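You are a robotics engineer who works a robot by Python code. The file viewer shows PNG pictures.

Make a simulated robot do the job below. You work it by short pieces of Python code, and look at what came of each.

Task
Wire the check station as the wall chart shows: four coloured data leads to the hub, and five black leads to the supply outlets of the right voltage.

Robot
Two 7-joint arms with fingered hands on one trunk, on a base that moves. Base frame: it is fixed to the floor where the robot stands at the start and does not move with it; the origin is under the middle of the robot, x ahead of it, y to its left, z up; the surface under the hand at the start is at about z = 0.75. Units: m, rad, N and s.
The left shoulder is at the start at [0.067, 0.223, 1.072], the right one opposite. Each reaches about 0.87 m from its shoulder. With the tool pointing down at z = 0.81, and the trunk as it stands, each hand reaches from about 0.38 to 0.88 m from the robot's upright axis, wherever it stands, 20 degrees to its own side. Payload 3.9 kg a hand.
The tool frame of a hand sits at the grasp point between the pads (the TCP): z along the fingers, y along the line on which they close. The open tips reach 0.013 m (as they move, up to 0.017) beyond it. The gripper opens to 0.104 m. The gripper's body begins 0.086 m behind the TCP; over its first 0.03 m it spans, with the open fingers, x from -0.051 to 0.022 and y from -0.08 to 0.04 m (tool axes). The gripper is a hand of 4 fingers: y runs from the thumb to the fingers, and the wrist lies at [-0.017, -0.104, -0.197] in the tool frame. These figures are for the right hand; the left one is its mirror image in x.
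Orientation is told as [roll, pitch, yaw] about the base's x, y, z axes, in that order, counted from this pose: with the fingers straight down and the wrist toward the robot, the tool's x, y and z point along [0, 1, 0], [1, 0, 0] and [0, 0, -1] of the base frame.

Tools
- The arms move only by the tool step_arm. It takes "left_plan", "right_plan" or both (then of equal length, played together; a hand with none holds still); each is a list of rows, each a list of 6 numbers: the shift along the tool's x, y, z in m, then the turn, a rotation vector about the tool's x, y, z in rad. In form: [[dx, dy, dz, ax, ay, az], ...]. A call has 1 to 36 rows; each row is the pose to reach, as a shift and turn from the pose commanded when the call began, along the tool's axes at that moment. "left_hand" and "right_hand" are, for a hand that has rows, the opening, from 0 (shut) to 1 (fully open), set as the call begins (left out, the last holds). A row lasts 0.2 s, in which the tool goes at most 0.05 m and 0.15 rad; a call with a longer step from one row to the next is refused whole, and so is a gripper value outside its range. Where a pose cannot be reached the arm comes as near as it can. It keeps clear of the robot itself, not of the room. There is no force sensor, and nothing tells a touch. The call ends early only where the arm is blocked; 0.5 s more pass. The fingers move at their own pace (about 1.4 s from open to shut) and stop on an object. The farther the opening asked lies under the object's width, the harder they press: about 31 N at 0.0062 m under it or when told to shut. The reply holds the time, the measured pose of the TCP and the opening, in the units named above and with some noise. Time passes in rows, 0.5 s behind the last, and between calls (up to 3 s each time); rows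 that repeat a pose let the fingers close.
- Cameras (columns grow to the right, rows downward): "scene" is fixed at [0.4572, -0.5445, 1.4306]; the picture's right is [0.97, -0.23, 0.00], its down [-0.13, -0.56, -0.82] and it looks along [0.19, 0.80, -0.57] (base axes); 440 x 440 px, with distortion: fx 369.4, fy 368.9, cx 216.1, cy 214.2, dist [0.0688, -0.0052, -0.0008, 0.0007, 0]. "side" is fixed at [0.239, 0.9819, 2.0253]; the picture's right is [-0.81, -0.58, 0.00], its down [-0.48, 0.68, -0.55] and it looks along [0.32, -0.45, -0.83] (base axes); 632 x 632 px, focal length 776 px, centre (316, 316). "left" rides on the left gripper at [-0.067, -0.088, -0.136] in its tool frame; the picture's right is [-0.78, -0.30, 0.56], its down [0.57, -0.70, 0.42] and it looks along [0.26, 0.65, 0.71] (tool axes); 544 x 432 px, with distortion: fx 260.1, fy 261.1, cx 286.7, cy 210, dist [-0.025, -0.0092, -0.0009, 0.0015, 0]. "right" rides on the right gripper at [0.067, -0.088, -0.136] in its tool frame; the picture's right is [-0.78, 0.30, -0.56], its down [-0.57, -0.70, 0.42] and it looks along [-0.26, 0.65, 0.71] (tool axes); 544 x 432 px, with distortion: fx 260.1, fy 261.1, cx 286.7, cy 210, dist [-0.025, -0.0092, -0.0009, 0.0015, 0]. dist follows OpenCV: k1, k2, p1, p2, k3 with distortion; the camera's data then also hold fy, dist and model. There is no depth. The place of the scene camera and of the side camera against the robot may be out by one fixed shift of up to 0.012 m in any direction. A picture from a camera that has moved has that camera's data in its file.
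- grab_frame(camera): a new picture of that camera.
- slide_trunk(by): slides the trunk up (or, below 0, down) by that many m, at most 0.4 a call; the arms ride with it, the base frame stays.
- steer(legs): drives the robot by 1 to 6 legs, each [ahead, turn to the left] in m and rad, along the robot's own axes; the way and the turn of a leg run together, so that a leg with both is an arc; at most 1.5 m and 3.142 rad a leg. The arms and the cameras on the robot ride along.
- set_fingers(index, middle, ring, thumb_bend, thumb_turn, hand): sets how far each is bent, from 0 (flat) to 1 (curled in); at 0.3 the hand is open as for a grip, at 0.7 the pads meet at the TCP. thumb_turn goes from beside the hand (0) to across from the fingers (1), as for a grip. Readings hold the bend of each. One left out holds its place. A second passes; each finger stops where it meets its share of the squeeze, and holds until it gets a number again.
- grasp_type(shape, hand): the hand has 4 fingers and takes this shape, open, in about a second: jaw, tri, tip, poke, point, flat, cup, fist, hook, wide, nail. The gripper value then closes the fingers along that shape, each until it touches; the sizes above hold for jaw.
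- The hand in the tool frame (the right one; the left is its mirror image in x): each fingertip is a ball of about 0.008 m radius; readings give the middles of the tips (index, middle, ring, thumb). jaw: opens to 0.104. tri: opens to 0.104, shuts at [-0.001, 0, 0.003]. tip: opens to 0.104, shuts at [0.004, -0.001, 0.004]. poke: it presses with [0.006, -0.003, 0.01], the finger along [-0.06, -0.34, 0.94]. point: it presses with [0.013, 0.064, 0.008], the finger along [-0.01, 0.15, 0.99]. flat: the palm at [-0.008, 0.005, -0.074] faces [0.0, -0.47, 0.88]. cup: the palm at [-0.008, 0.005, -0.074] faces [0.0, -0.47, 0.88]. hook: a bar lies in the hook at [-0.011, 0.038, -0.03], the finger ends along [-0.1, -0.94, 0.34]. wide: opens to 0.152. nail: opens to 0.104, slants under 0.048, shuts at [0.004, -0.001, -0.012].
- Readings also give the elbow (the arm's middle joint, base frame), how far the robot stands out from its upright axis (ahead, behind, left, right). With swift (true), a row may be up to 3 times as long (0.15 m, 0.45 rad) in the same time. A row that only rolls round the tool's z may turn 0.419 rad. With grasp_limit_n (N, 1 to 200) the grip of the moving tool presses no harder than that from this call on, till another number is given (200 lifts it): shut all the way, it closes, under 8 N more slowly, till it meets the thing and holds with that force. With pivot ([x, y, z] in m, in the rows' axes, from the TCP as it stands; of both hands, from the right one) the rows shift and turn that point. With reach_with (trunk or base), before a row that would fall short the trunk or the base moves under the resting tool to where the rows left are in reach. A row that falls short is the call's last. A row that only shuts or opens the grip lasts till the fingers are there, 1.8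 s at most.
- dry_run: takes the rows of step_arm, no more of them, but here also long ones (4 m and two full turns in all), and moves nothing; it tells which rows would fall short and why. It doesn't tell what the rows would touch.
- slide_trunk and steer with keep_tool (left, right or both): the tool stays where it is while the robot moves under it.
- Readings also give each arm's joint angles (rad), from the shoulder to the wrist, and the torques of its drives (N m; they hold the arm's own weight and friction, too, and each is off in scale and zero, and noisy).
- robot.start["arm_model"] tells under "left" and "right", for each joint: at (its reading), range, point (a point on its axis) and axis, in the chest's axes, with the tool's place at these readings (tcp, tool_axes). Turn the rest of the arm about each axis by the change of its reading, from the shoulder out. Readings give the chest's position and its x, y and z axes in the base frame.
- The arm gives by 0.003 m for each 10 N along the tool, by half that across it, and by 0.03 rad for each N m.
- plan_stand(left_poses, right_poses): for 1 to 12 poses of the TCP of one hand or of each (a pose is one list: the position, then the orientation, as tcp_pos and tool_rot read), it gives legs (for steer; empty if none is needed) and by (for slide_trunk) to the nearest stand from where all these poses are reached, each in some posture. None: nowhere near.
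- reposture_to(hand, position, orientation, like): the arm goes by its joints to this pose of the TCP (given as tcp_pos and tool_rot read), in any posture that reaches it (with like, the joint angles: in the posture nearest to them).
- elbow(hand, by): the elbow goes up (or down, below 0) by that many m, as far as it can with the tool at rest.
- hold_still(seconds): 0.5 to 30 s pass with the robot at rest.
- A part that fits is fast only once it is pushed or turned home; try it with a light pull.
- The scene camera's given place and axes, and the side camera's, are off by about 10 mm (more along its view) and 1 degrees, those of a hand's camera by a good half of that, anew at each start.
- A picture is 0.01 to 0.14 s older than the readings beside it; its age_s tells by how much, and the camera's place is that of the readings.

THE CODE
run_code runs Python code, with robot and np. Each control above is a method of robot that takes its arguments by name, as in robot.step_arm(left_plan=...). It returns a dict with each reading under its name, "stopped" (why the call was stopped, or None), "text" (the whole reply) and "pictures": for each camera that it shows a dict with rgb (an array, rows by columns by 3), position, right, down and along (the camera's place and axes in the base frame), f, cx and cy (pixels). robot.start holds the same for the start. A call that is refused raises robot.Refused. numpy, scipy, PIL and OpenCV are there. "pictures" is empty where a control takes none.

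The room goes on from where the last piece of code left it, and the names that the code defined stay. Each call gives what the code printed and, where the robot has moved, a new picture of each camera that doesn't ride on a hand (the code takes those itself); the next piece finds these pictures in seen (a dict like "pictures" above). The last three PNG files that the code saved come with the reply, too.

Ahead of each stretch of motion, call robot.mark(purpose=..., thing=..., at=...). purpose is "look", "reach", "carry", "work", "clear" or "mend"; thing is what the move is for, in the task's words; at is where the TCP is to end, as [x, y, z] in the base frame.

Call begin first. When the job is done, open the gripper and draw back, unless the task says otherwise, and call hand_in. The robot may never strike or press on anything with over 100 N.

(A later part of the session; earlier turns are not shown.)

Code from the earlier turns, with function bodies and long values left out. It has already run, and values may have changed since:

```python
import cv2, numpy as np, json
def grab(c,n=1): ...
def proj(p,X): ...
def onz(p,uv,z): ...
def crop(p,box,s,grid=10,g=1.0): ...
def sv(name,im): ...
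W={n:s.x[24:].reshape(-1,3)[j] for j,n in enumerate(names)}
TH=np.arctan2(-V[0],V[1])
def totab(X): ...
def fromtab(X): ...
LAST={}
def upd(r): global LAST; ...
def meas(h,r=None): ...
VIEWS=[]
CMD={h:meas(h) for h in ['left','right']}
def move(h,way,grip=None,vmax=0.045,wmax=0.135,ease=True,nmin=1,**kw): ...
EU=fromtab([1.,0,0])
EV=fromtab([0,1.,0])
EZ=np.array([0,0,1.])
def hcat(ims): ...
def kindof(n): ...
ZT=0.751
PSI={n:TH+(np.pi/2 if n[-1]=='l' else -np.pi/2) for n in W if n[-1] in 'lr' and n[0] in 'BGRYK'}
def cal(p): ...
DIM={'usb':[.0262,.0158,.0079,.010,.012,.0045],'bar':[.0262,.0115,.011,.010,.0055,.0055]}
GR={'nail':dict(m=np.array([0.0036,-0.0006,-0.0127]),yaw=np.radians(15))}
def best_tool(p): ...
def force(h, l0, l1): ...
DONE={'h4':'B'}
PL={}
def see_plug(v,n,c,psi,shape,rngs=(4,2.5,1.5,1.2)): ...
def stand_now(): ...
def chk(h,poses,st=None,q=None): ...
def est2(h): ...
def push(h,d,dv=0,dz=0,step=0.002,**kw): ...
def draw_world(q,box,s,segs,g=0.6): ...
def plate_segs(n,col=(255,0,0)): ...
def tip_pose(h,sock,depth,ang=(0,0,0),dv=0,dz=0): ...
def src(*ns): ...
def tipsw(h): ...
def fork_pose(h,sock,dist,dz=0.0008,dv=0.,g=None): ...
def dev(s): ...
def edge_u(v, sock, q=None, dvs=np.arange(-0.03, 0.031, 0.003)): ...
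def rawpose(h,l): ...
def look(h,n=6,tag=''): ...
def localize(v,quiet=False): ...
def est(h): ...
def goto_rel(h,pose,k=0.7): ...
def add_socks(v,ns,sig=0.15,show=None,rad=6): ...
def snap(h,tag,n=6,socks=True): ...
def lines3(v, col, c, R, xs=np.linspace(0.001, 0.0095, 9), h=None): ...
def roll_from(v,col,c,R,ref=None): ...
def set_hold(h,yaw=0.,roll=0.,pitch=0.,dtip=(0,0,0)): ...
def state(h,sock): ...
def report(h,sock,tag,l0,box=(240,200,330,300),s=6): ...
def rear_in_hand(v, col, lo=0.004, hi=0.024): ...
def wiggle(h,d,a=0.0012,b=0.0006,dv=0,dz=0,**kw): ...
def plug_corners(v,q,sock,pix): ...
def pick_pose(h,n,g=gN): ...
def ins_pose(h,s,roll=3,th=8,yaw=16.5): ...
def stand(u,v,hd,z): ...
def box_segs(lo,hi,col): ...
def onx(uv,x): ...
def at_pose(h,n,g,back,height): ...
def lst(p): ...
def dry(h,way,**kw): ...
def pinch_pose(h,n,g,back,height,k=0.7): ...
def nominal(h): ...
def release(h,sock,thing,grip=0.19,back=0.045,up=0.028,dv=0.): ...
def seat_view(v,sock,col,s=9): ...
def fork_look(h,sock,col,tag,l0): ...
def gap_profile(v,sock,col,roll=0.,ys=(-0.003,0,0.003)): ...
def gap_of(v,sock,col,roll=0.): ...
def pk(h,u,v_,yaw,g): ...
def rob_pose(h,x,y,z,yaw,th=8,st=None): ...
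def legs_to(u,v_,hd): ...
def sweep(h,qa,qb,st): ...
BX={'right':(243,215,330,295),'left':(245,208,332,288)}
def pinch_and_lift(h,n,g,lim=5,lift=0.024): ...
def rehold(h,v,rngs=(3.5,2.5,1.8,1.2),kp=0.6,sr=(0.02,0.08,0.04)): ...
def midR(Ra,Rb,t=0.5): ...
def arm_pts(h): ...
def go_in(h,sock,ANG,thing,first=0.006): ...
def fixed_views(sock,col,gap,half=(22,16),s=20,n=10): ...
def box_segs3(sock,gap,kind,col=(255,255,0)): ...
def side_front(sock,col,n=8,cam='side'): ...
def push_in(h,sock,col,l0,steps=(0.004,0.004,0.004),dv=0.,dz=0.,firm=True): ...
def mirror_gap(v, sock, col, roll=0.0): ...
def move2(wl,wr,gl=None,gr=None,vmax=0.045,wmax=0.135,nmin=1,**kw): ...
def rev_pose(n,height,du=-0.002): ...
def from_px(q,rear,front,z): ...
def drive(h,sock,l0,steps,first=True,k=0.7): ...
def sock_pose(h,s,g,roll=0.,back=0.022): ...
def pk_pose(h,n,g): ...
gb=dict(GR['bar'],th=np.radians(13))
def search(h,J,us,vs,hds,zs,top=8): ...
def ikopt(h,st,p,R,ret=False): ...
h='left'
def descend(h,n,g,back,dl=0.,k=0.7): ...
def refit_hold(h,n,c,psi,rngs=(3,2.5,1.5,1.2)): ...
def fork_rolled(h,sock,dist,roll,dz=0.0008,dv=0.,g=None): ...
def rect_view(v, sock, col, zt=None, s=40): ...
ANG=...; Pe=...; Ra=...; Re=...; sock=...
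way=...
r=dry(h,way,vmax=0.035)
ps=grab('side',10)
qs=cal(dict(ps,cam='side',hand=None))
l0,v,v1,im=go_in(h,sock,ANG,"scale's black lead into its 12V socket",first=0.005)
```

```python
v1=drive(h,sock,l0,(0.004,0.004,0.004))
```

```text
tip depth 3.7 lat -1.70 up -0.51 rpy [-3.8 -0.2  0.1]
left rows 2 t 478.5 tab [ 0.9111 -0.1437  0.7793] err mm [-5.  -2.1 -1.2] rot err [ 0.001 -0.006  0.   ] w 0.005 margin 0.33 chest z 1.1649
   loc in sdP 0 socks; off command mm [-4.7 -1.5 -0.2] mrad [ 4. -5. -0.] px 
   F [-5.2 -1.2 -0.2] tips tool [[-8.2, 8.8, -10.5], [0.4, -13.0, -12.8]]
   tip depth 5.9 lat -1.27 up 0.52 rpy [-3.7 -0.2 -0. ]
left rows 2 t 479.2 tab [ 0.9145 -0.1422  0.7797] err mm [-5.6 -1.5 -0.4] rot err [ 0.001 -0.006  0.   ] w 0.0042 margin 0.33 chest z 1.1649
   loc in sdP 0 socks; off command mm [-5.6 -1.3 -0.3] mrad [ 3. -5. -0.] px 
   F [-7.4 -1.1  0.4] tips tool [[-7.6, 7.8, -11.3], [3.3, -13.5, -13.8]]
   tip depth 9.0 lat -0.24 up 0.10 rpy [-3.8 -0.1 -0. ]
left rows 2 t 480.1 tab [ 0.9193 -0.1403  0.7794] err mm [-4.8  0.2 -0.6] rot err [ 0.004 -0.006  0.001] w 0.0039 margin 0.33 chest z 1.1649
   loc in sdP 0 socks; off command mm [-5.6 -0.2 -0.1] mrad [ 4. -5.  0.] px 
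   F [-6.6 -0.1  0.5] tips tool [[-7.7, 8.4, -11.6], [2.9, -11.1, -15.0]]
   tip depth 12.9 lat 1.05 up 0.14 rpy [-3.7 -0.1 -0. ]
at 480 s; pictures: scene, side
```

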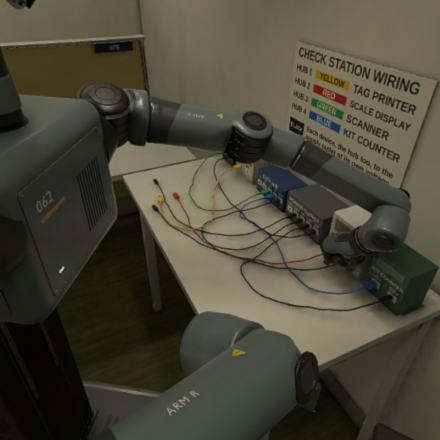

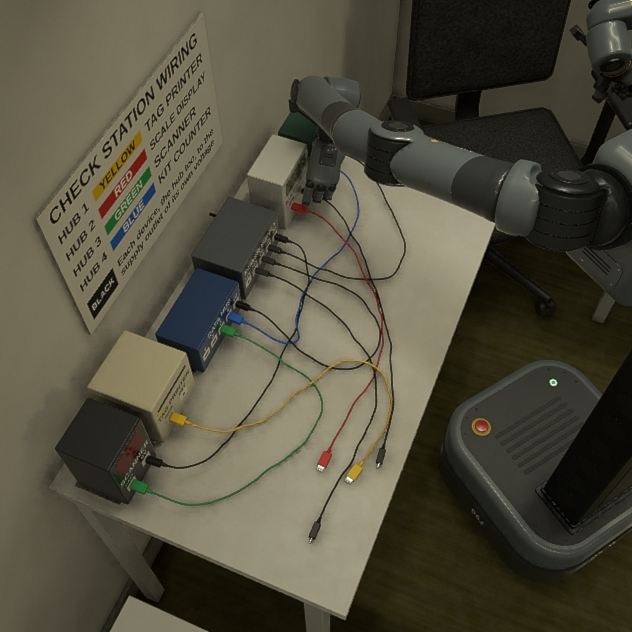

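```python
v1=drive(h,sock,l0,(0.0035,0.003),first=False)
```

```text
tip depth 12.9 lat 1.05 up 0.14 rpy [-3.7 -0.1 -0. ]
left rows 2 t 480.8 tab [ 0.9209 -0.141   0.7792] err mm [-6.7  0.3 -0.7] rot err [0.001 0.001 0.003] w 0.0039 margin 0.33 chest z 1.164
   loc in sdP 0 socks; off command mm [-6.9  0.1 -1.1] mrad [1. 1. 3.] px 
   F [-11.    0.1   0.7] tips tool [[-7.7, 8.4, -11.6], [3.7, -10.5, -14.7]]
   tip depth 15.2 lat 0.77 up -1.12 rpy [-3.9  0.2  0.2]
left rows 2 t 481.6 tab [ 0.9222 -0.1417  0.7791] err mm [-8.4  0.1 -1.5] rot err [0.004 0.002 0.004] w 0.0039 margin 0.33 chest z 1.164
   loc in sdP 0 socks; off command mm [-8.7 -0.1 -1. ] mrad [3. 2. 3.] px 
   F [-12.7   1.1  -0.3] tips tool [[-8.1, 9.4, -11.5], [3.8, -10.5, -15.4]]
   tip depth 16.4 lat -0.03 up -0.38 rpy [-3.8  0.3  0.2]
at 482 s; pictures: scene, side
```

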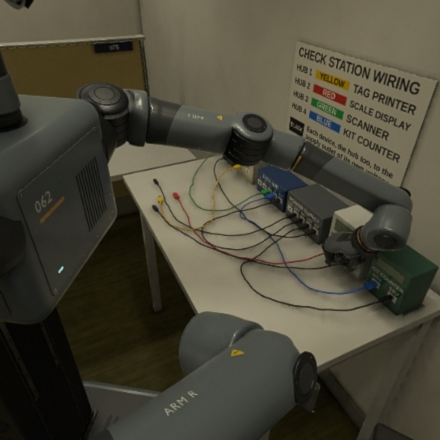

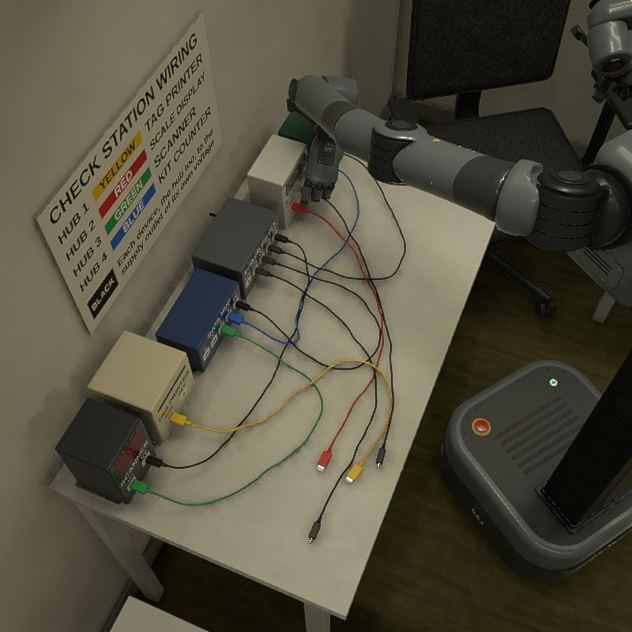

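```python
push(h,-0.0075,step=0.003); print(force(h,l0,LAST))
DONE[sock]='K'
v=release(h,sock,"scale's black lead",grip=0.165,back=0.072,up=0.03)
mirror_gap(v,sock,'K',-4); gap_of(v,sock,'K',-4); mirror_gap(v,'sdD','R'); gap_of(v,'sdD','R'); sv('a.png',seat_view(v,sock,'K')); sv('b.png',v['rgb'])
```

```text
left rows 3 t 482.5 tab [ 0.9218 -0.1413  0.7795] err mm [-1.3  0.5 -1.1] rot err [ 0.    -0.004  0.005] w 0.0036 margin 0.33 chest z 1.1639
[-1.7  0.4 -1.2]
left rows 1 t 484.1 tab [ 0.9219 -0.1441  0.7797] err mm [-1.1 -2.3 -0.9] rot err [ 0.001 -0.    -0.002] w 0.02 margin 0.33 chest z 1.1639
left rows 6 t 485.8 tab [ 0.8488 -0.1419  0.8099] err mm [-2.2 -0.1 -0.7] rot err [ 0.    -0.001  0.001] w 0.0196 margin 0.26 chest z 1.1639
   loc after sdP 0 socks; off command mm [-1.9  0.3 -0.5] mrad [ 1. -1.  1.] px 
   sdP: front 1.0 mirror -1.1 view 9.9 deg -> gap 0.74
   sdP front 1.2 rear 27.8
   sdD: front 1.5 mirror -1.7 view 9.9 deg -> gap 1.16
   sdD front 1.2 rear 28.4
at 486 s; pictures: scene, side, a.png, b.png
```

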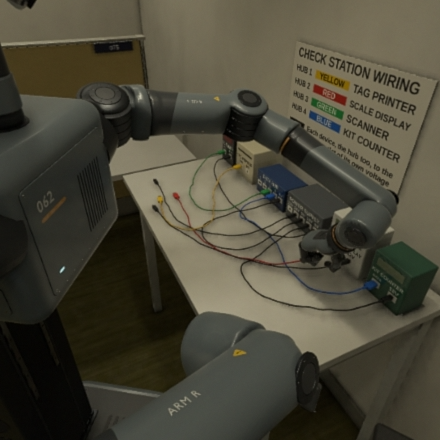

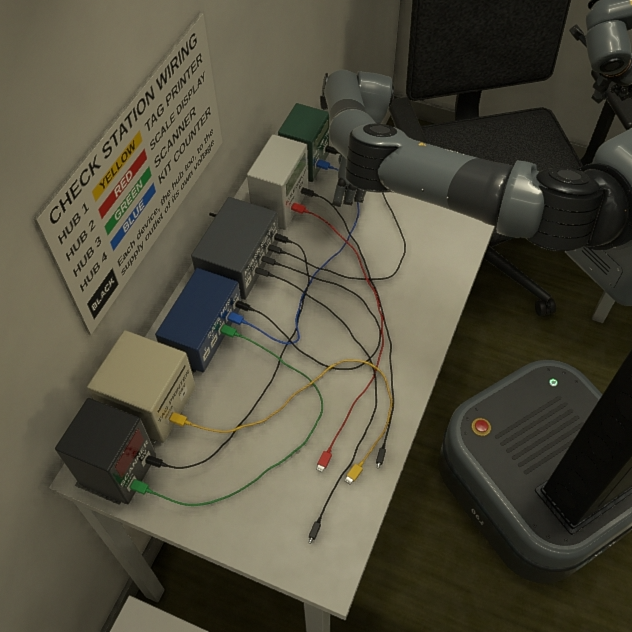

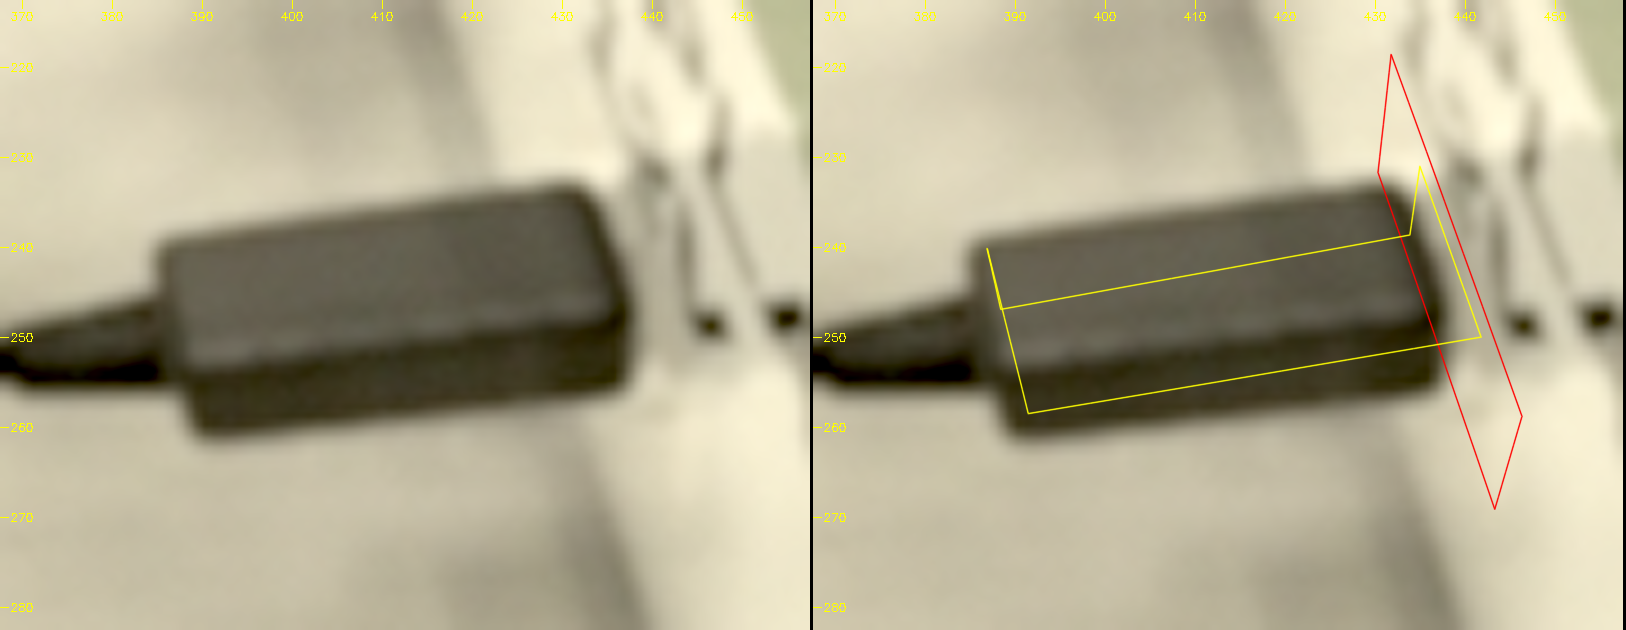

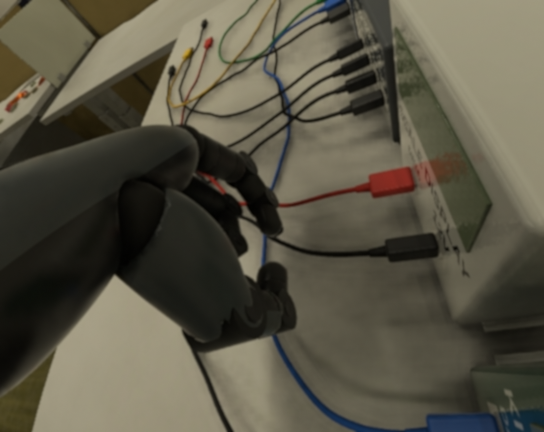

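```python
vb=[x for x in VIEWS if x['tag']=='before sdP'][-1]; va=[x for x in VIEWS if x['tag']=='after sdD'][-1]
for x in (va,vb,v): mirror_gap(x,'sdD','R'); gap_of(x,'sdD','R')
sv('a.png',hcat([rect_view(x,'sdD','R',s=22) for x in (va,vb,v)]))
ps=grab('side',10); qs=cal(dict(ps,cam='side',hand=None)); sv('b.png',crop(qs,(295,345,415,555),5,10,0.7))
```

```text
sdD: front 0.1 mirror -2.5 view 10.7 deg -> gap 0.83
   sdD front -0.2 rear 27.0
   sdD: front 0.8 mirror -1.4 view 17.8 deg -> gap 0.30
   sdD front 0.8 rear 28.0
   sdD: front 1.5 mirror -1.7 view 9.9 deg -> gap 1.16
   sdD front 1.2 rear 28.4
at 486 s; pictures: a.png, b.png
```

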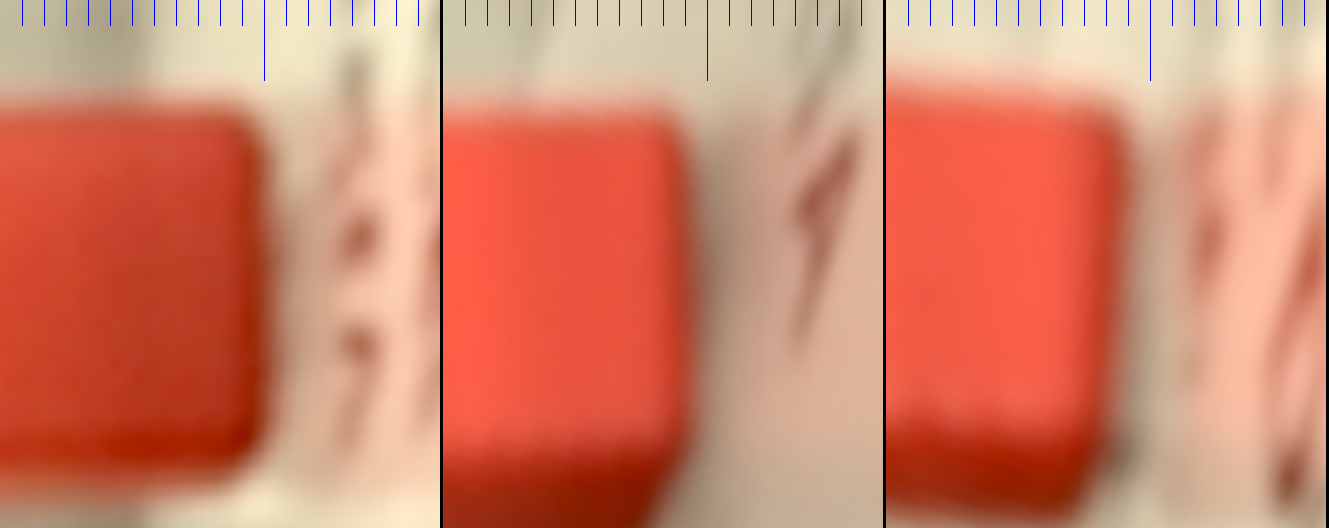

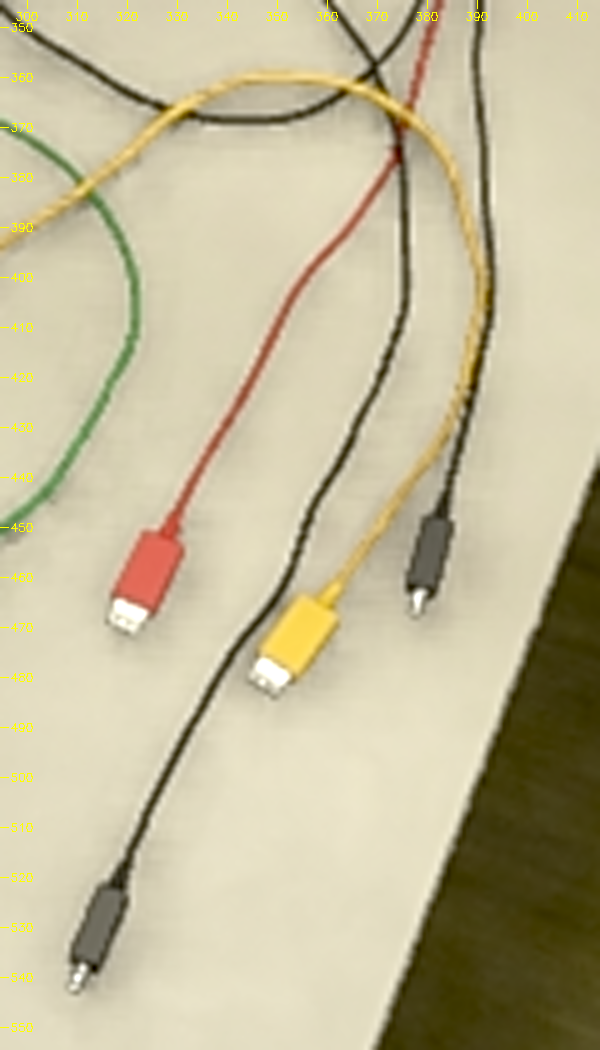

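```python
for i in range(63,76):
    x=VIEWS[i]; tp,tR=best_tool(x); T=totab(tp+x['tips'][[0,3]]@tR.T-W['h3'])
    print(i,x['tag'],x['log']['right_width'],'F',force('right',VIEWS[68]['log'],x['log']) if i>68 else '',np.round(T*1e3,1).tolist() if i>66 else '',np.round(x['tips'][[0,3]]*1e3,1).tolist(),'cmd-est',np.round(totab(x['cmd'][0]-tp)*1e3,1) if 'cmd' in x else None)
sv('a.png',np.vstack([hcat([crop(VIEWS[i],(240,205,330,295),5,10,0.6) for i in r_]) for r_ in ((65,66,67,68),(69,71,73,74))]))
for nm,a,b in (('Yl',(357.5,465),(350.5,478)),('K5l',(382,448),(378.5,462)),('Rl',(326.8,451.5),(321,465)),('K4l',(317.5,521.5),(311.5,537))):
    c,psi=from_px(qs,a,b,0.756); print(nm,np.round(totab(c),3),round(np.degrees(psi-TH))); W[nm]=np.r_[c[:2],ZT+DIM[kindof(nm)][2]/2]; PSI[nm]=psi
JA3={'Rl':pk_pose('right','Rl',GR['alpha']),'K4l':pk_pose('right','K4l',gb),'Yl':pk_pose('right','Yl',GR['alpha']),'K5l':pk_pose('right','K5l',gb),
     'h2':sock_pose('right','h2',GR['alpha'],-4),'h1':sock_pose('right','h1',GR['alpha'],-4),'prP':sock_pose('right','prP',gb,4),'p1':sock_pose('right','p1',gb,-20),'fh2':fork_pose('right','h2',0.035,g=GR['forkn']),'fh1':fork_pose('right','h1',0.035,g=GR['forkn'])}
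rA3=search('right',JA3,(0.18,0.22,0.26),(0.18,0.24,0.30,0.36),(20,30,40,50),(1.163,1.22),14)
```

```text
63 pre Gl a 0.0243 F   [[8.9, 18.4, -11.6], [-0.2, -20.5, -13.1]] cmd-est [ 0.2 -1.2  0.4]
64 down Gl a 0.0243 F   [[8.9, 18.4, -11.6], [0.1, -19.5, -13.9]] cmd-est [ 0.4 -0.6 -0.5]
65 pinch Gl 0.0128 F   [[7.3, 9.9, -11.4], [1.8, -17.1, -15.0]] cmd-est [ 0.4 -0.5 -0.1]
66 lift Gl 0.0121 F   [[7.3, 9.9, -11.4], [1.8, -17.1, -15.0]] cmd-est [-0.4  0.1  1.1]
67 pre h3 a 0.0117 F  [[-77.0, -10.4, 16.4], [-79.2, 16.0, 8.8]] [[7.3, 9.9, -11.4], [-0.4, -16.5, -13.1]] cmd-est [ 0.6  0.2 -0.2]
68 at h3 a 0.0117 F  [[-35.5, -10.1, 9.9], [-37.2, 16.6, 3.3]] [[7.3, 9.9, -11.4], [-0.4, -16.5, -13.1]] cmd-est [ 0.3 -0.5  0.2]
69 in h3 a 0.0108 F [-1.2  0.3 -0.7] [[-26.4, -11.4, 10.5], [-28.4, 15.2, 3.9]] [[7.3, 9.9, -11.4], [-0.4, -16.5, -13.1]] cmd-est [1.3 0.2 0.1]
70 in h3 b 0.0095 F [-1.1  0.4 -0.1] [[-26.2, -12.7, 10.4], [-28.1, 14.1, 4.6]] [[7.6, 10.9, -10.8], [0.2, -15.5, -13.3]] cmd-est [ 1.3  0.4 -0.1]
71 in h3 c 0.0085 F [-5.2  0.1  0.4] [[-24.3, -12.8, 11.1], [-27.0, 14.2, 4.0]] [[7.6, 10.9, -10.8], [-0.9, -15.8, -12.3]] cmd-est [ 3.4  0.4 -0.8]
72 in h3 d 0.0078 F [-10.    0.1   1.7] [[-23.3, -12.7, 10.9], [-27.3, 14.2, 5.1]] [[7.6, 10.9, -10.8], [-1.9, -15.1, -13.7]] cmd-est [ 6.4  0.  -1. ]
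73 in h3 e 0.007 F [-14.9   0.2  -0.2] [[-20.0, -12.6, 10.5], [-25.5, 14.5, 4.7]] [[7.6, 10.9, -10.8], [-3.3, -15.0, -14.0]] cmd-est [ 7.2 -0.5 -1. ]
74 in h3 f 0.0065 F [-15.   -0.1   1.3] [[-14.9, -12.4, 10.1], [-21.6, 14.3, 3.3]] [[9.0, 10.7, -10.1], [-3.2, -14.8, -12.4]] cmd-est [ 7.5 -0.9 -1. ]
75 fork h3 0.0202 F [ 1.3 -0.5  0.6] [[-43.5, -17.6, 3.9], [-39.8, 19.1, -0.2]] [[9.8, 17.0, -11.5], [-0.6, -18.5, -13.6]] cmd-est [ 0.2  0.2 -0.3]
Yl [0.61  0.394 0.756] 85
K5l [0.578 0.348 0.756] 97
Rl [0.667 0.392 0.756] 91
K4l [0.633 0.514 0.756] 92
['Rl', 'K4l', 'Yl', 'K5l', 'h2', 'h1', 'prP', 'p1', 'fh2', 'fh1']
(0.35, 0.26, 0.18, 50, 1.22, [0.44, 0.61, 0.4, 0.42, 0.38, 0.35, 0.48, 0.43, 0.5, 0.47])
(0.35, 0.26, 0.24, 40, 1.22, [0.38, 0.57, 0.39, 0.35, 0.4, 0.37, 0.51, 0.44, 0.51, 0.48])
(0.32, 0.26, 0.24, 50, 1.22, [0.36, 0.56, 0.36, 0.32, 0.44, 0.42, 0.57, 0.48, 0.54, 0.52])
(0.31, 0.26, 0.18, 50, 1.163, [0.43, 0.6, 0.41, 0.34, 0.35, 0.31, 0.47, 0.38, 0.44, 0.42])
(0.3, 0.22, 0.18, 50, 1.163, [0.46, 0.63, 0.43, 0.33, 0.34, 0.3, 0.4, 0.4, 0.45, 0.44])
(0.29, 0.26, 0.24, 40, 1.163, [0.43, 0.6, 0.4, 0.29, 0.36, 0.33, 0.47, 0.37, 0.46, 0.44])
(0.28, 0.22, 0.24, 40, 1.163, [0.41, 0.63, 0.42, 0.28, 0.34, 0.32, 0.42, 0.39, 0.46, 0.43])
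(0.28, 0.22, 0.24, 50, 1.22, [0.32, 0.54, 0.38, 0.28, 0.44, 0.41, 0.55, 0.49, 0.55, 0.52])
(0.28, 0.26, 0.24, 30, 1.163, [0.47, 0.63, 0.45, 0.37, 0.31, 0.28, 0.28, 0.36, 0.44, 0.41])
(0.27, 0.26, 0.3, 20, 1.163, [0.4, 0.62, 0.43, 0.31, 0.33, 0.3, 0.27, 0.39, 0.46, 0.43])
(0.27, 0.26, 0.3, 30, 1.22, [0.32, 0.53, 0.37, 0.27, 0.41, 0.37, 0.49, 0.45, 0.5, 0.5])
(0.26, 0.26, 0.18, 40, 1.163, [0.49, 0.64, 0.45, 0.43, 0.31, 0.26, 0.26, 0.34, 0.41, 0.41])
(0.24, 0.22, 0.3, 30, 1.163, [0.34, 0.6, 0.4, 0.24, 0.36, 0.33, 0.38, 0.41, 0.48, 0.46])
(0.24, 0.26, 0.3, 30, 1.163, [0.38, 0.6, 0.39, 0.24, 0.36, 0.35, 0.48, 0.4, 0.47, 0.46])
at 486 s; pictures: a.png
```

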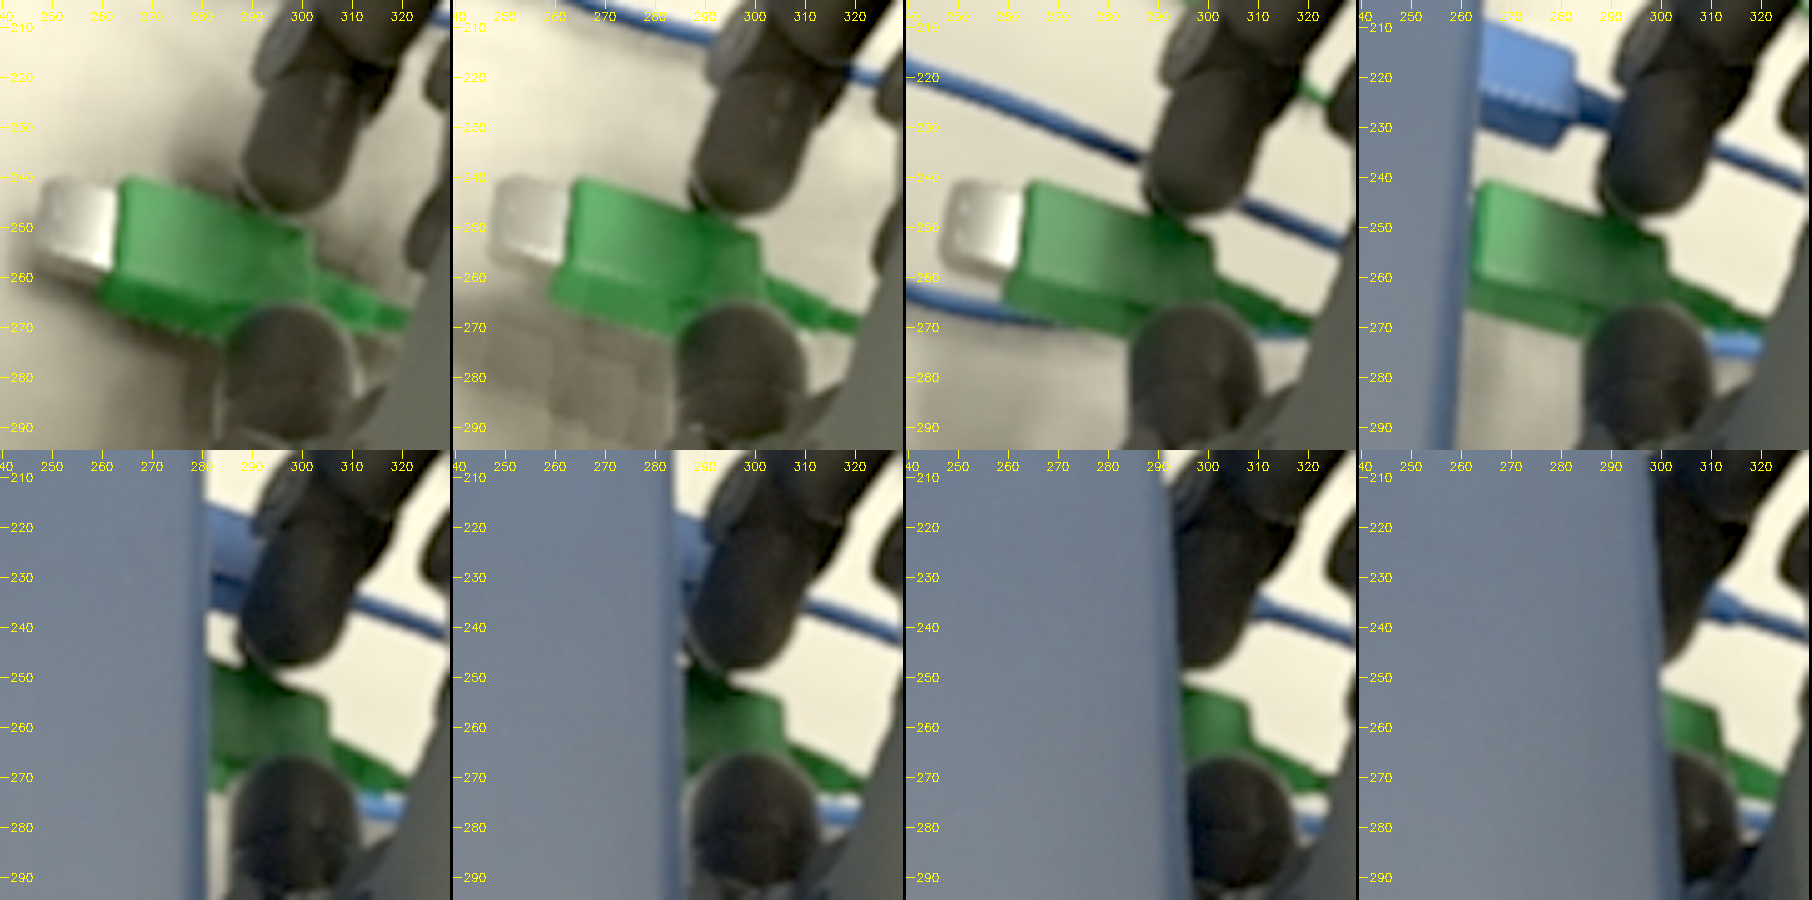

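```python
Pp=rob_pose('left',0.42,0.30,-0.27,-10); p0,Ra=CMD['left']
wl=[(p0-EU*0.04+EZ*0.04+EV*0.02,midR(Ra,Pp[1],0.3)),Pp]; print(chk('left',wl),np.round(totab(Pp[0]),3))
robot.mark(purpose='clear',thing="scale's black lead",at=lst(Pp[0]))
move('left',wl)
h='right'; n='K4l'; g=dict(gb,press=0.0078); PL[n]=(W[n].copy(),PSI[n]); Pk=at_pose(h,n,g,0.009,0.028)
robot.mark(purpose='reach',thing="printer's black lead, free plug",at=lst(Pk[0]))
lg=legs_to(0.25,0.24,40); print(lg)
r=upd(robot.steer(legs=lg)); print(r['stopped'])
for hh in ('left','right'): CMD[hh]=meas(hh)
st=stand_now(); print(np.round(totab(np.r_[st[:2],0]),3),np.degrees(st[2]-TH),st[3])
p0,Ra=CMD[h]
way=[(Pk[0]+EZ*0.05-EV*0.04+EU*0.02,midR(Ra,Pk[1],0.8)),Pk]; print(chk(h,way)); r=dry(h,way)
if 'every row' in r['text']:
    move(h,way,grip=0.2)
    v=snap(h,'over '+n); c,psi,im=see_plug(v,n,*PL[n],'nail',rngs=(6,4,2.5,1.5,1.2)); sv('a.png',im); sv('b.png',v['rgb'])
```

```text
[0.37, 0.36] [ 0.749 -0.044  0.881]
left rows 8 t 487.9 tab [ 0.7475 -0.0434  0.8801] err mm [-1.2  0.3 -0.9] rot err [-0.001 -0.004 -0.001] w 0.0196 margin 0.29 chest z 1.1639
[[-0.2189663228719903, 0.0], [0.0, 1.3164405654338673], [0.2537465194256248, 0.0]]
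None
[0.245 0.237 0.   ] 39.99969586894999 1.1635
[0.59, 0.57]
dry: every row is in reach | right fingertips at the last pose, as now bent (base frame): [[0.519, 0.639, 0.777], [0.499, 0.612, 0.805], [0.496, 0.592, 0.809], [0.487, 0.632, 0.776]]
right rows 9 t 496.7 tab [0.633  0.5028 0.7615] err mm [-2.1 -0.2 -3.2] rot err [-0.006  0.002 -0.003] w 0.0202 margin 0.4 chest z 1.1636
   loc over K4l 0 socks; off command mm [-2.   0.7 -3.1] mrad [-5.  1. -2.] px 
   plug K4l [0.6326 0.5145 0.7553] moved [-0.7  0.9] yaw 90.4 (64, 0.05, [0.8, -0.4]) tips [[-9.8, -19.2, 20.7], [-7.0, 18.5, 18.8]]
at 497 s; pictures: scene, side, a.png, b.png
```

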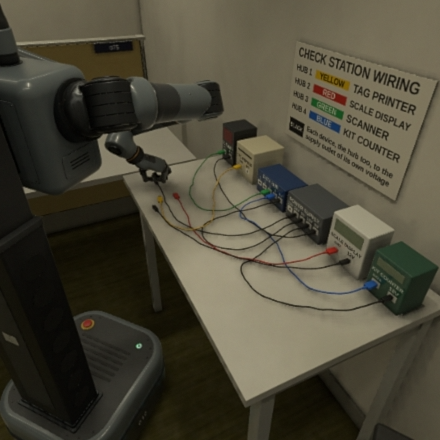

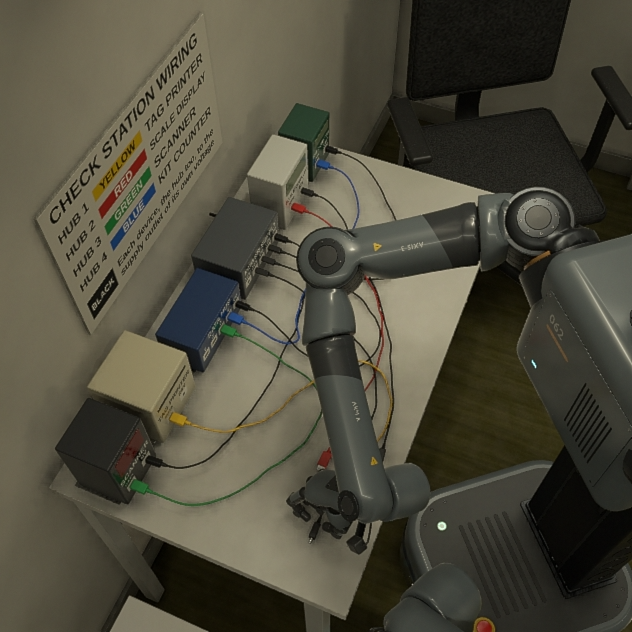

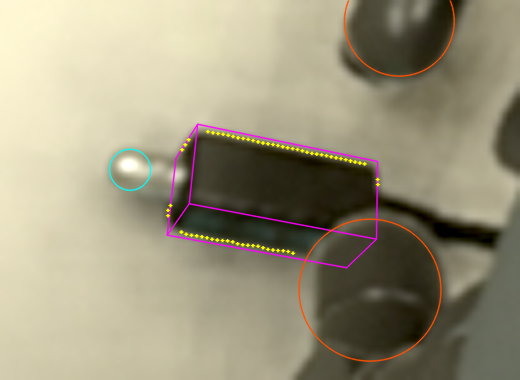

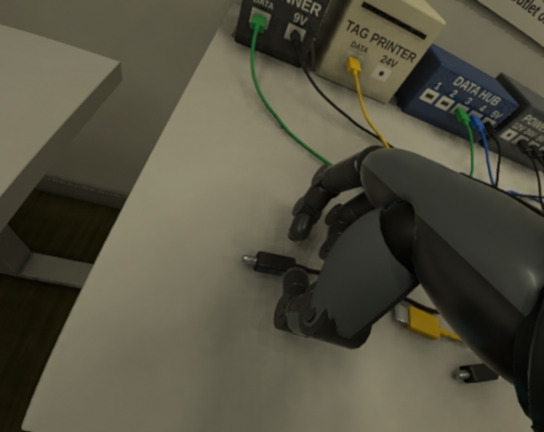

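```python
v,T=descend(h,n,g,0.0085,dl=0.0004,k=0.7)
if T[:,2].max()<0.0075:
    im=pinch_and_lift(h,n,g); sv('a.png',im)
    sock='prP'; ANG=(0,0,5)
    Pe=tip_pose(h,sock,-0.065,ANG,dz=0.002); p0,Ra=CMD[h]; Re=Pe[1]
    way=[(fromtab([0.655,0.465,0.855]),midR(Ra,Re,0.15)),(fromtab([0.73,0.41,0.915]),midR(Ra,Re,0.5)),(fromtab([0.82,0.387,0.86]),midR(Ra,Re,0.92)),Pe]
    print(chk(h,way+[tip_pose(h,sock,0.014,ANG),tip_pose(h,sock,0.022,ANG)])); dry(h,way+[tip_pose(h,sock,0.022,ANG)])
else: sv('a.png',crop(v,BX[h],6,10,0.6)); sv('b.png',v['rgb'])
```

```text
right rows 4 t 497.9 tab [0.6334 0.5043 0.7451] err mm [-1.7  0.5 -1.5] rot err [-0.    -0.002  0.004] w 0.02 margin 0.42 chest z 1.1637
   loc down K4l 0 socks; off command mm [-1.7  0.4 -1.2] mrad [-1. -2.  4.] px 
   plug K4l [0.6328 0.5152 0.7553] moved [0.2 0.7] yaw 90.5 (72, 0.06, [0.4, -0.6]) tips [[-10.4, -19.2, 4.6], [-6.8, 18.4, 2.6]]
right rows 1 t 499.2 tab [0.6339 0.5053 0.744 ] err mm [-1.3  1.4 -2.6] rot err [-0.    -0.002  0.004] w 0.0084 margin 0.42 chest z 1.1636
   loc pinch K4l 0 socks; off command mm [-1.6  0.3 -2.2] mrad [-1. -2.  4.] px 
   plug K4l [0.6319 0.5148 0.7553] moved [-0.9 -0.4] yaw 90.8 (46, 0.05, [0.6, -0.5]) tips [[-8.9, -11.8, 1.9], [-8.6, 13.4, 3.0]]
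pinch K4l shift mm [-0.01 -0.01 -0.  ] rot deg [-0.1  0.2 -0. ] dim [ 0.1 -1. ] [(46, 0.05)] tip moved [-0.02 -0.04 -0.13]
right rows 4 t 500.4 tab [0.6348 0.5028 0.7705] err mm [-0.3 -1.1 -0.1] rot err [-0.    -0.002  0.004] w 0.008 margin 0.39 chest z 1.1636
   loc lift K4l 0 socks; off command mm [-1.3  0.1 -1.8] mrad [-1. -0.  5.] px 
lift K4l shift mm [ 0.08  0.33 -0.05] rot deg [-0.1  1.   0.5] dim [-0.  -1.3] [(48, 0.06)] tip moved [ 0.02  0.61 -0.6 ]
   in hand: pinch moved [ 0.05  0.35 -0.03] tip turned [ 0.    0.25 -0.52] fit rpy [0.  0.8 0.5]
   tips [[7.8, 9.2, -11.3], [0.9, -14.9, -14.1]] [[7.8, 9.2, -11.3], [-0.1, -15.1, -13.2]]
[0.55, 0.4, 0.36, 0.41, 0.39, 0.38]
dry: every row is in reach | right fingertips at the last pose, as now bent (base frame): [[0.821, 0.575, 0.79], [0.794, 0.587, 0.826], [0.774, 0.591, 0.829], [0.815, 0.6, 0.791]]
at 500 s; pictures: scene, side, a.png
```

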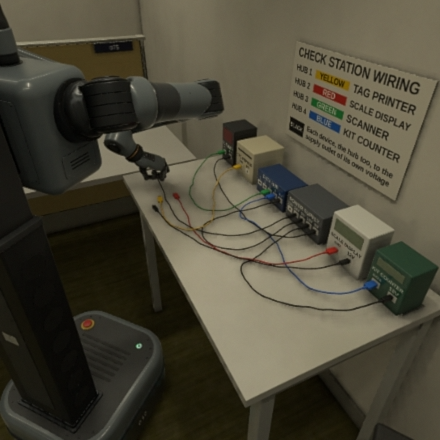

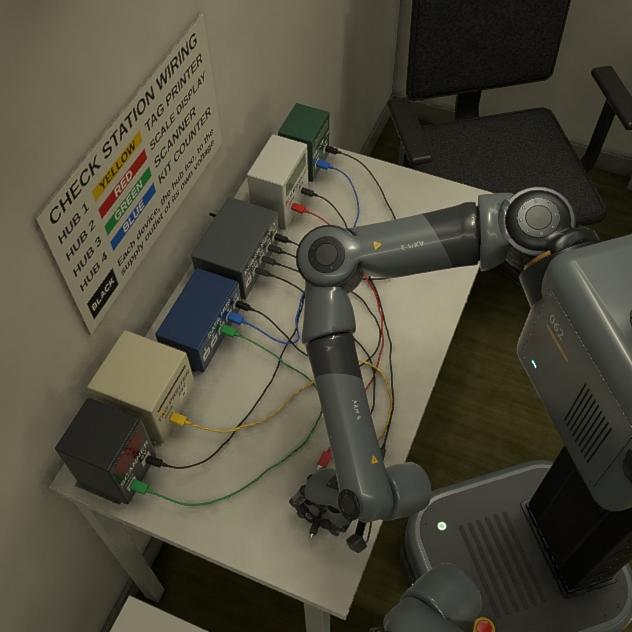

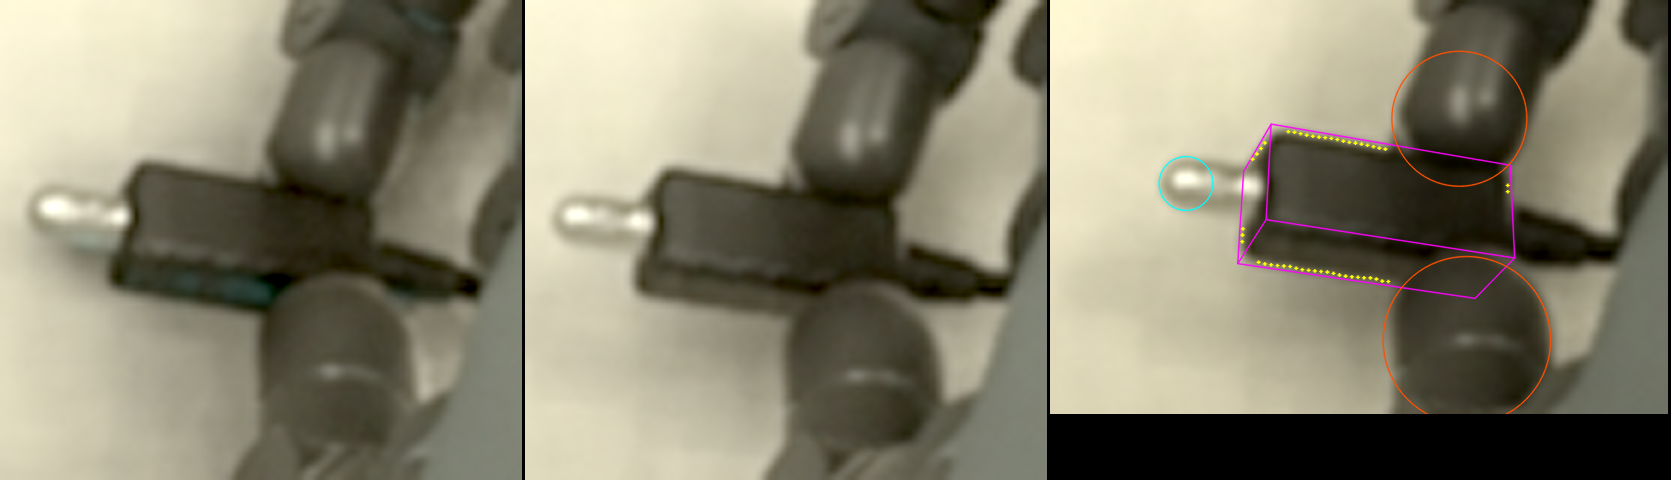

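```python
print(h,n,sock,ANG)
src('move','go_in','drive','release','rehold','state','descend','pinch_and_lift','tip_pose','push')
print([ (np.round(totab(p),4).tolist()) for p,_ in way])
```

```text
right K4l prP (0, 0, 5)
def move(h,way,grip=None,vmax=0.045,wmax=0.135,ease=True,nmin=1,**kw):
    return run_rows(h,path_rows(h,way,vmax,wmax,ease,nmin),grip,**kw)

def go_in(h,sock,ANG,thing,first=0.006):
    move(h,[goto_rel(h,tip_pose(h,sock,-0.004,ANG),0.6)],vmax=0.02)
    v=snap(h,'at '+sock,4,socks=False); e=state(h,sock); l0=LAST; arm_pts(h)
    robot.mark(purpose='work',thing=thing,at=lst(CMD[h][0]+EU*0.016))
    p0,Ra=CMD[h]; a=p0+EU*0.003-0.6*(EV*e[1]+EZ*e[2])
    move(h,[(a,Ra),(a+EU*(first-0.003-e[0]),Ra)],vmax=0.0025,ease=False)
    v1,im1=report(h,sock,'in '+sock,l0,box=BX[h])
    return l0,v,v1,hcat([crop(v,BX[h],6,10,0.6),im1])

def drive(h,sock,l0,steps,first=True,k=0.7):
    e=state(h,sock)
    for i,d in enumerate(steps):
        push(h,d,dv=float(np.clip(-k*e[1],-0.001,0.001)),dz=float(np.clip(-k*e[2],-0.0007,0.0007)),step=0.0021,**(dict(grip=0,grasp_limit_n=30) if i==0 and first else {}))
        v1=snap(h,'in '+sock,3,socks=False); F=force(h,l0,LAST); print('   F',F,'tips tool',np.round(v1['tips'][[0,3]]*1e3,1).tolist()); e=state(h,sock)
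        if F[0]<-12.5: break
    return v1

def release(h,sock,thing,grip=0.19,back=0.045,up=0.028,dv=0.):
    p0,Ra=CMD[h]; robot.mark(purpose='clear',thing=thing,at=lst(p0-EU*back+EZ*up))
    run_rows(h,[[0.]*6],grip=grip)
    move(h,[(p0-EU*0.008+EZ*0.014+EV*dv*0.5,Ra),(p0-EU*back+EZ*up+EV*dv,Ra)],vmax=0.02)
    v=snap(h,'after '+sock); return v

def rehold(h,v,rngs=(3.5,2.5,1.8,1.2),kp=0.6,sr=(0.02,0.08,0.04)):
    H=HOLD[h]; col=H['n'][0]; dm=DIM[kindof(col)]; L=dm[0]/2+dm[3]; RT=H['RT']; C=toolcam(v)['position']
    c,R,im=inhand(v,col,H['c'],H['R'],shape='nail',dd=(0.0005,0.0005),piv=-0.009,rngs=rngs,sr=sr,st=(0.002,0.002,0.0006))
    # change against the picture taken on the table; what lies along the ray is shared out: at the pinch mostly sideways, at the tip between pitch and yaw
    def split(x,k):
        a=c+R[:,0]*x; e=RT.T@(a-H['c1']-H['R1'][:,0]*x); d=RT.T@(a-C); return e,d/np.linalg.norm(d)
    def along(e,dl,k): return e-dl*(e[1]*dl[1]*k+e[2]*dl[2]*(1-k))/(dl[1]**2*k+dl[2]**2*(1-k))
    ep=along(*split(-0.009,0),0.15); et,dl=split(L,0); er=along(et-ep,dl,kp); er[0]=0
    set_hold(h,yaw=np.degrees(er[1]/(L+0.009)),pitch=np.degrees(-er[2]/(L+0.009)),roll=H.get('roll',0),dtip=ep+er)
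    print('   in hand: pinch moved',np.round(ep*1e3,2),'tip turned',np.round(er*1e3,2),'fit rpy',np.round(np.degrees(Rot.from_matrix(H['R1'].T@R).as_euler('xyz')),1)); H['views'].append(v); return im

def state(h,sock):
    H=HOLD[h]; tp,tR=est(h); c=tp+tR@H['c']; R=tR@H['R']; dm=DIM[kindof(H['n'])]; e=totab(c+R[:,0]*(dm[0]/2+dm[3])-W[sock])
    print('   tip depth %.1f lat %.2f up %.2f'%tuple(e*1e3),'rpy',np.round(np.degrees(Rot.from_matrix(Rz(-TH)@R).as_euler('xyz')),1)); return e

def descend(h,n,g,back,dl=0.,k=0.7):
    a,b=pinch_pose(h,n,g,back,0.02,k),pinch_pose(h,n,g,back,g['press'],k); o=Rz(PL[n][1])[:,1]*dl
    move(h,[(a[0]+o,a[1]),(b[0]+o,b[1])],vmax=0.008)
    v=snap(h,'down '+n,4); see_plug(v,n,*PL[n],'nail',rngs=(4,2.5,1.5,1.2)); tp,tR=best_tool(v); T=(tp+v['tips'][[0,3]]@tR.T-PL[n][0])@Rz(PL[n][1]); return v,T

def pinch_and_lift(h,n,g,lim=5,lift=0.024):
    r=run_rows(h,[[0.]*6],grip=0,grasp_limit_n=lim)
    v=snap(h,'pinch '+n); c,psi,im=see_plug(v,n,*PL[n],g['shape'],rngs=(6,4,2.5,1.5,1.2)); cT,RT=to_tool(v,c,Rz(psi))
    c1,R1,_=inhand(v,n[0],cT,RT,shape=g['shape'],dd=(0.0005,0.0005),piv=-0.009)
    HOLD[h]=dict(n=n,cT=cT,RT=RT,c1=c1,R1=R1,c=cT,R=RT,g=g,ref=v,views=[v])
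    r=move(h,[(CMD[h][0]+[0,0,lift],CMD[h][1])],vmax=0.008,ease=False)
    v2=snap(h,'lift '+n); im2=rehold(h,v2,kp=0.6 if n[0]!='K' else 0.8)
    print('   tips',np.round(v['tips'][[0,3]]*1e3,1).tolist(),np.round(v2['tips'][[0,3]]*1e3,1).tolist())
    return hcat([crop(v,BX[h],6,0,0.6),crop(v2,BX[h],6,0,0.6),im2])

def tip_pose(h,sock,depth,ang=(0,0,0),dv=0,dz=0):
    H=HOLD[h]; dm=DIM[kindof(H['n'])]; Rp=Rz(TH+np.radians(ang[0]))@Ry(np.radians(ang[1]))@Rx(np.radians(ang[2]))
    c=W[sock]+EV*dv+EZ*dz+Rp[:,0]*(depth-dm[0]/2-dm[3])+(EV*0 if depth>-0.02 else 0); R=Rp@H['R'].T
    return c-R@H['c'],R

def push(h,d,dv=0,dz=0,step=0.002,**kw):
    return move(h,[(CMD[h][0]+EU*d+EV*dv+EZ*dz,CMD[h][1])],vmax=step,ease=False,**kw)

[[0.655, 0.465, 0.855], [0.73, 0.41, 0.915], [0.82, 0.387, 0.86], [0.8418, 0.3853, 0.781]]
at 500 s; pictures: none, as the robot has not moved
```

```python
robot.mark(purpose='carry',thing="black lead's plug to the printer's 24 V socket",at=lst(way[-1][0]))
r=move(h,way,grip=0,grasp_limit_n=14,vmax=0.035); print(r['stopped'])
v=snap(h,'before '+sock); im=rehold(h,v,kp=0.8,rngs=(5,3.5,2.5,1.8,1.2)); e=state(h,sock)
sv('a',v['rgb']); sv('b',hcat([crop(v,BX[h],6,10,0.6),im]))
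```

```text
right rows 16 t 504.2 tab [0.8406 0.3863 0.7785] err mm [-1.3  1.1 -2.5] rot err [-0.001  0.     0.004] w 0.0054 margin 0.34 chest z 1.1641
None
    prP [ 2.8 -0.9] | h1 [1.6 0.3] | h2 [1.4 0.4]
   loc before prP 3 socks; off command mm [-1.2  1.6 -1.6] mrad [-2.  1.  5.] px 0.16
before prP shift mm [ 0.13  0.27 -0.03] rot deg [-0.  -0.6 -0. ] dim [ 0.  -1.2] [(46, 0.05)] tip moved [0.16 0.26 0.33]
   in hand: pinch moved [ 0.24  0.64 -0.06] tip turned [ 0.    0.14 -0.28] fit rpy [0.  0.1 0.5]
   tip depth -66.1 lat 1.91 up 0.60 rpy [ 4.9 -0.4  0. ]
Traceback (most recent call last):
  File "code283", line 4, in <module>
    sv('a',v['rgb']); sv('b',hcat([crop(v,BX[h],6,10,0.6),im]))
    ~~^^^^^^^^^^^^^^
  File "code2", line 45, in sv
    def sv(name,im): Image.fromarray(im).save(name)
                     ~~~~~~~~~~~~~~~~~~~~~~~~^^^^^^
ValueError: unknown file extension:
at 504 s; pictures: scene, side
```

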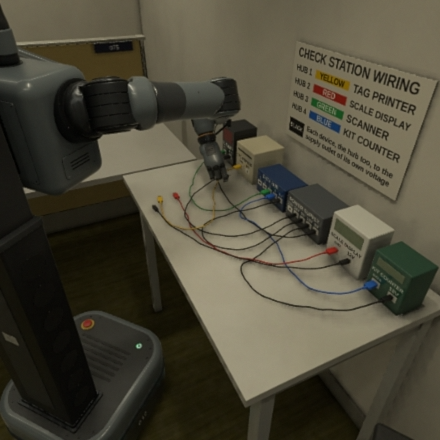

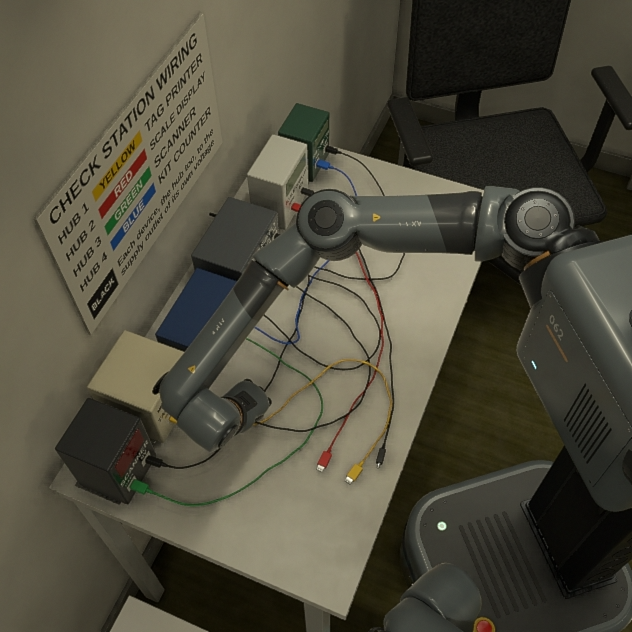

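```python
sv('a.png',cv2.resize(v['rgb'],None,fx=2,fy=2,interpolation=cv2.INTER_CUBIC)); sv('b.png',hcat([crop(v,BX[h],6,10,0.6),im]))
print(mirror_gap(v,'prD','Y',0))
```

```text
prD: front 1.3 mirror -3.7 view 15.5 deg -> gap 1.81
None
at 504 s; pictures: a.png, b.png
```

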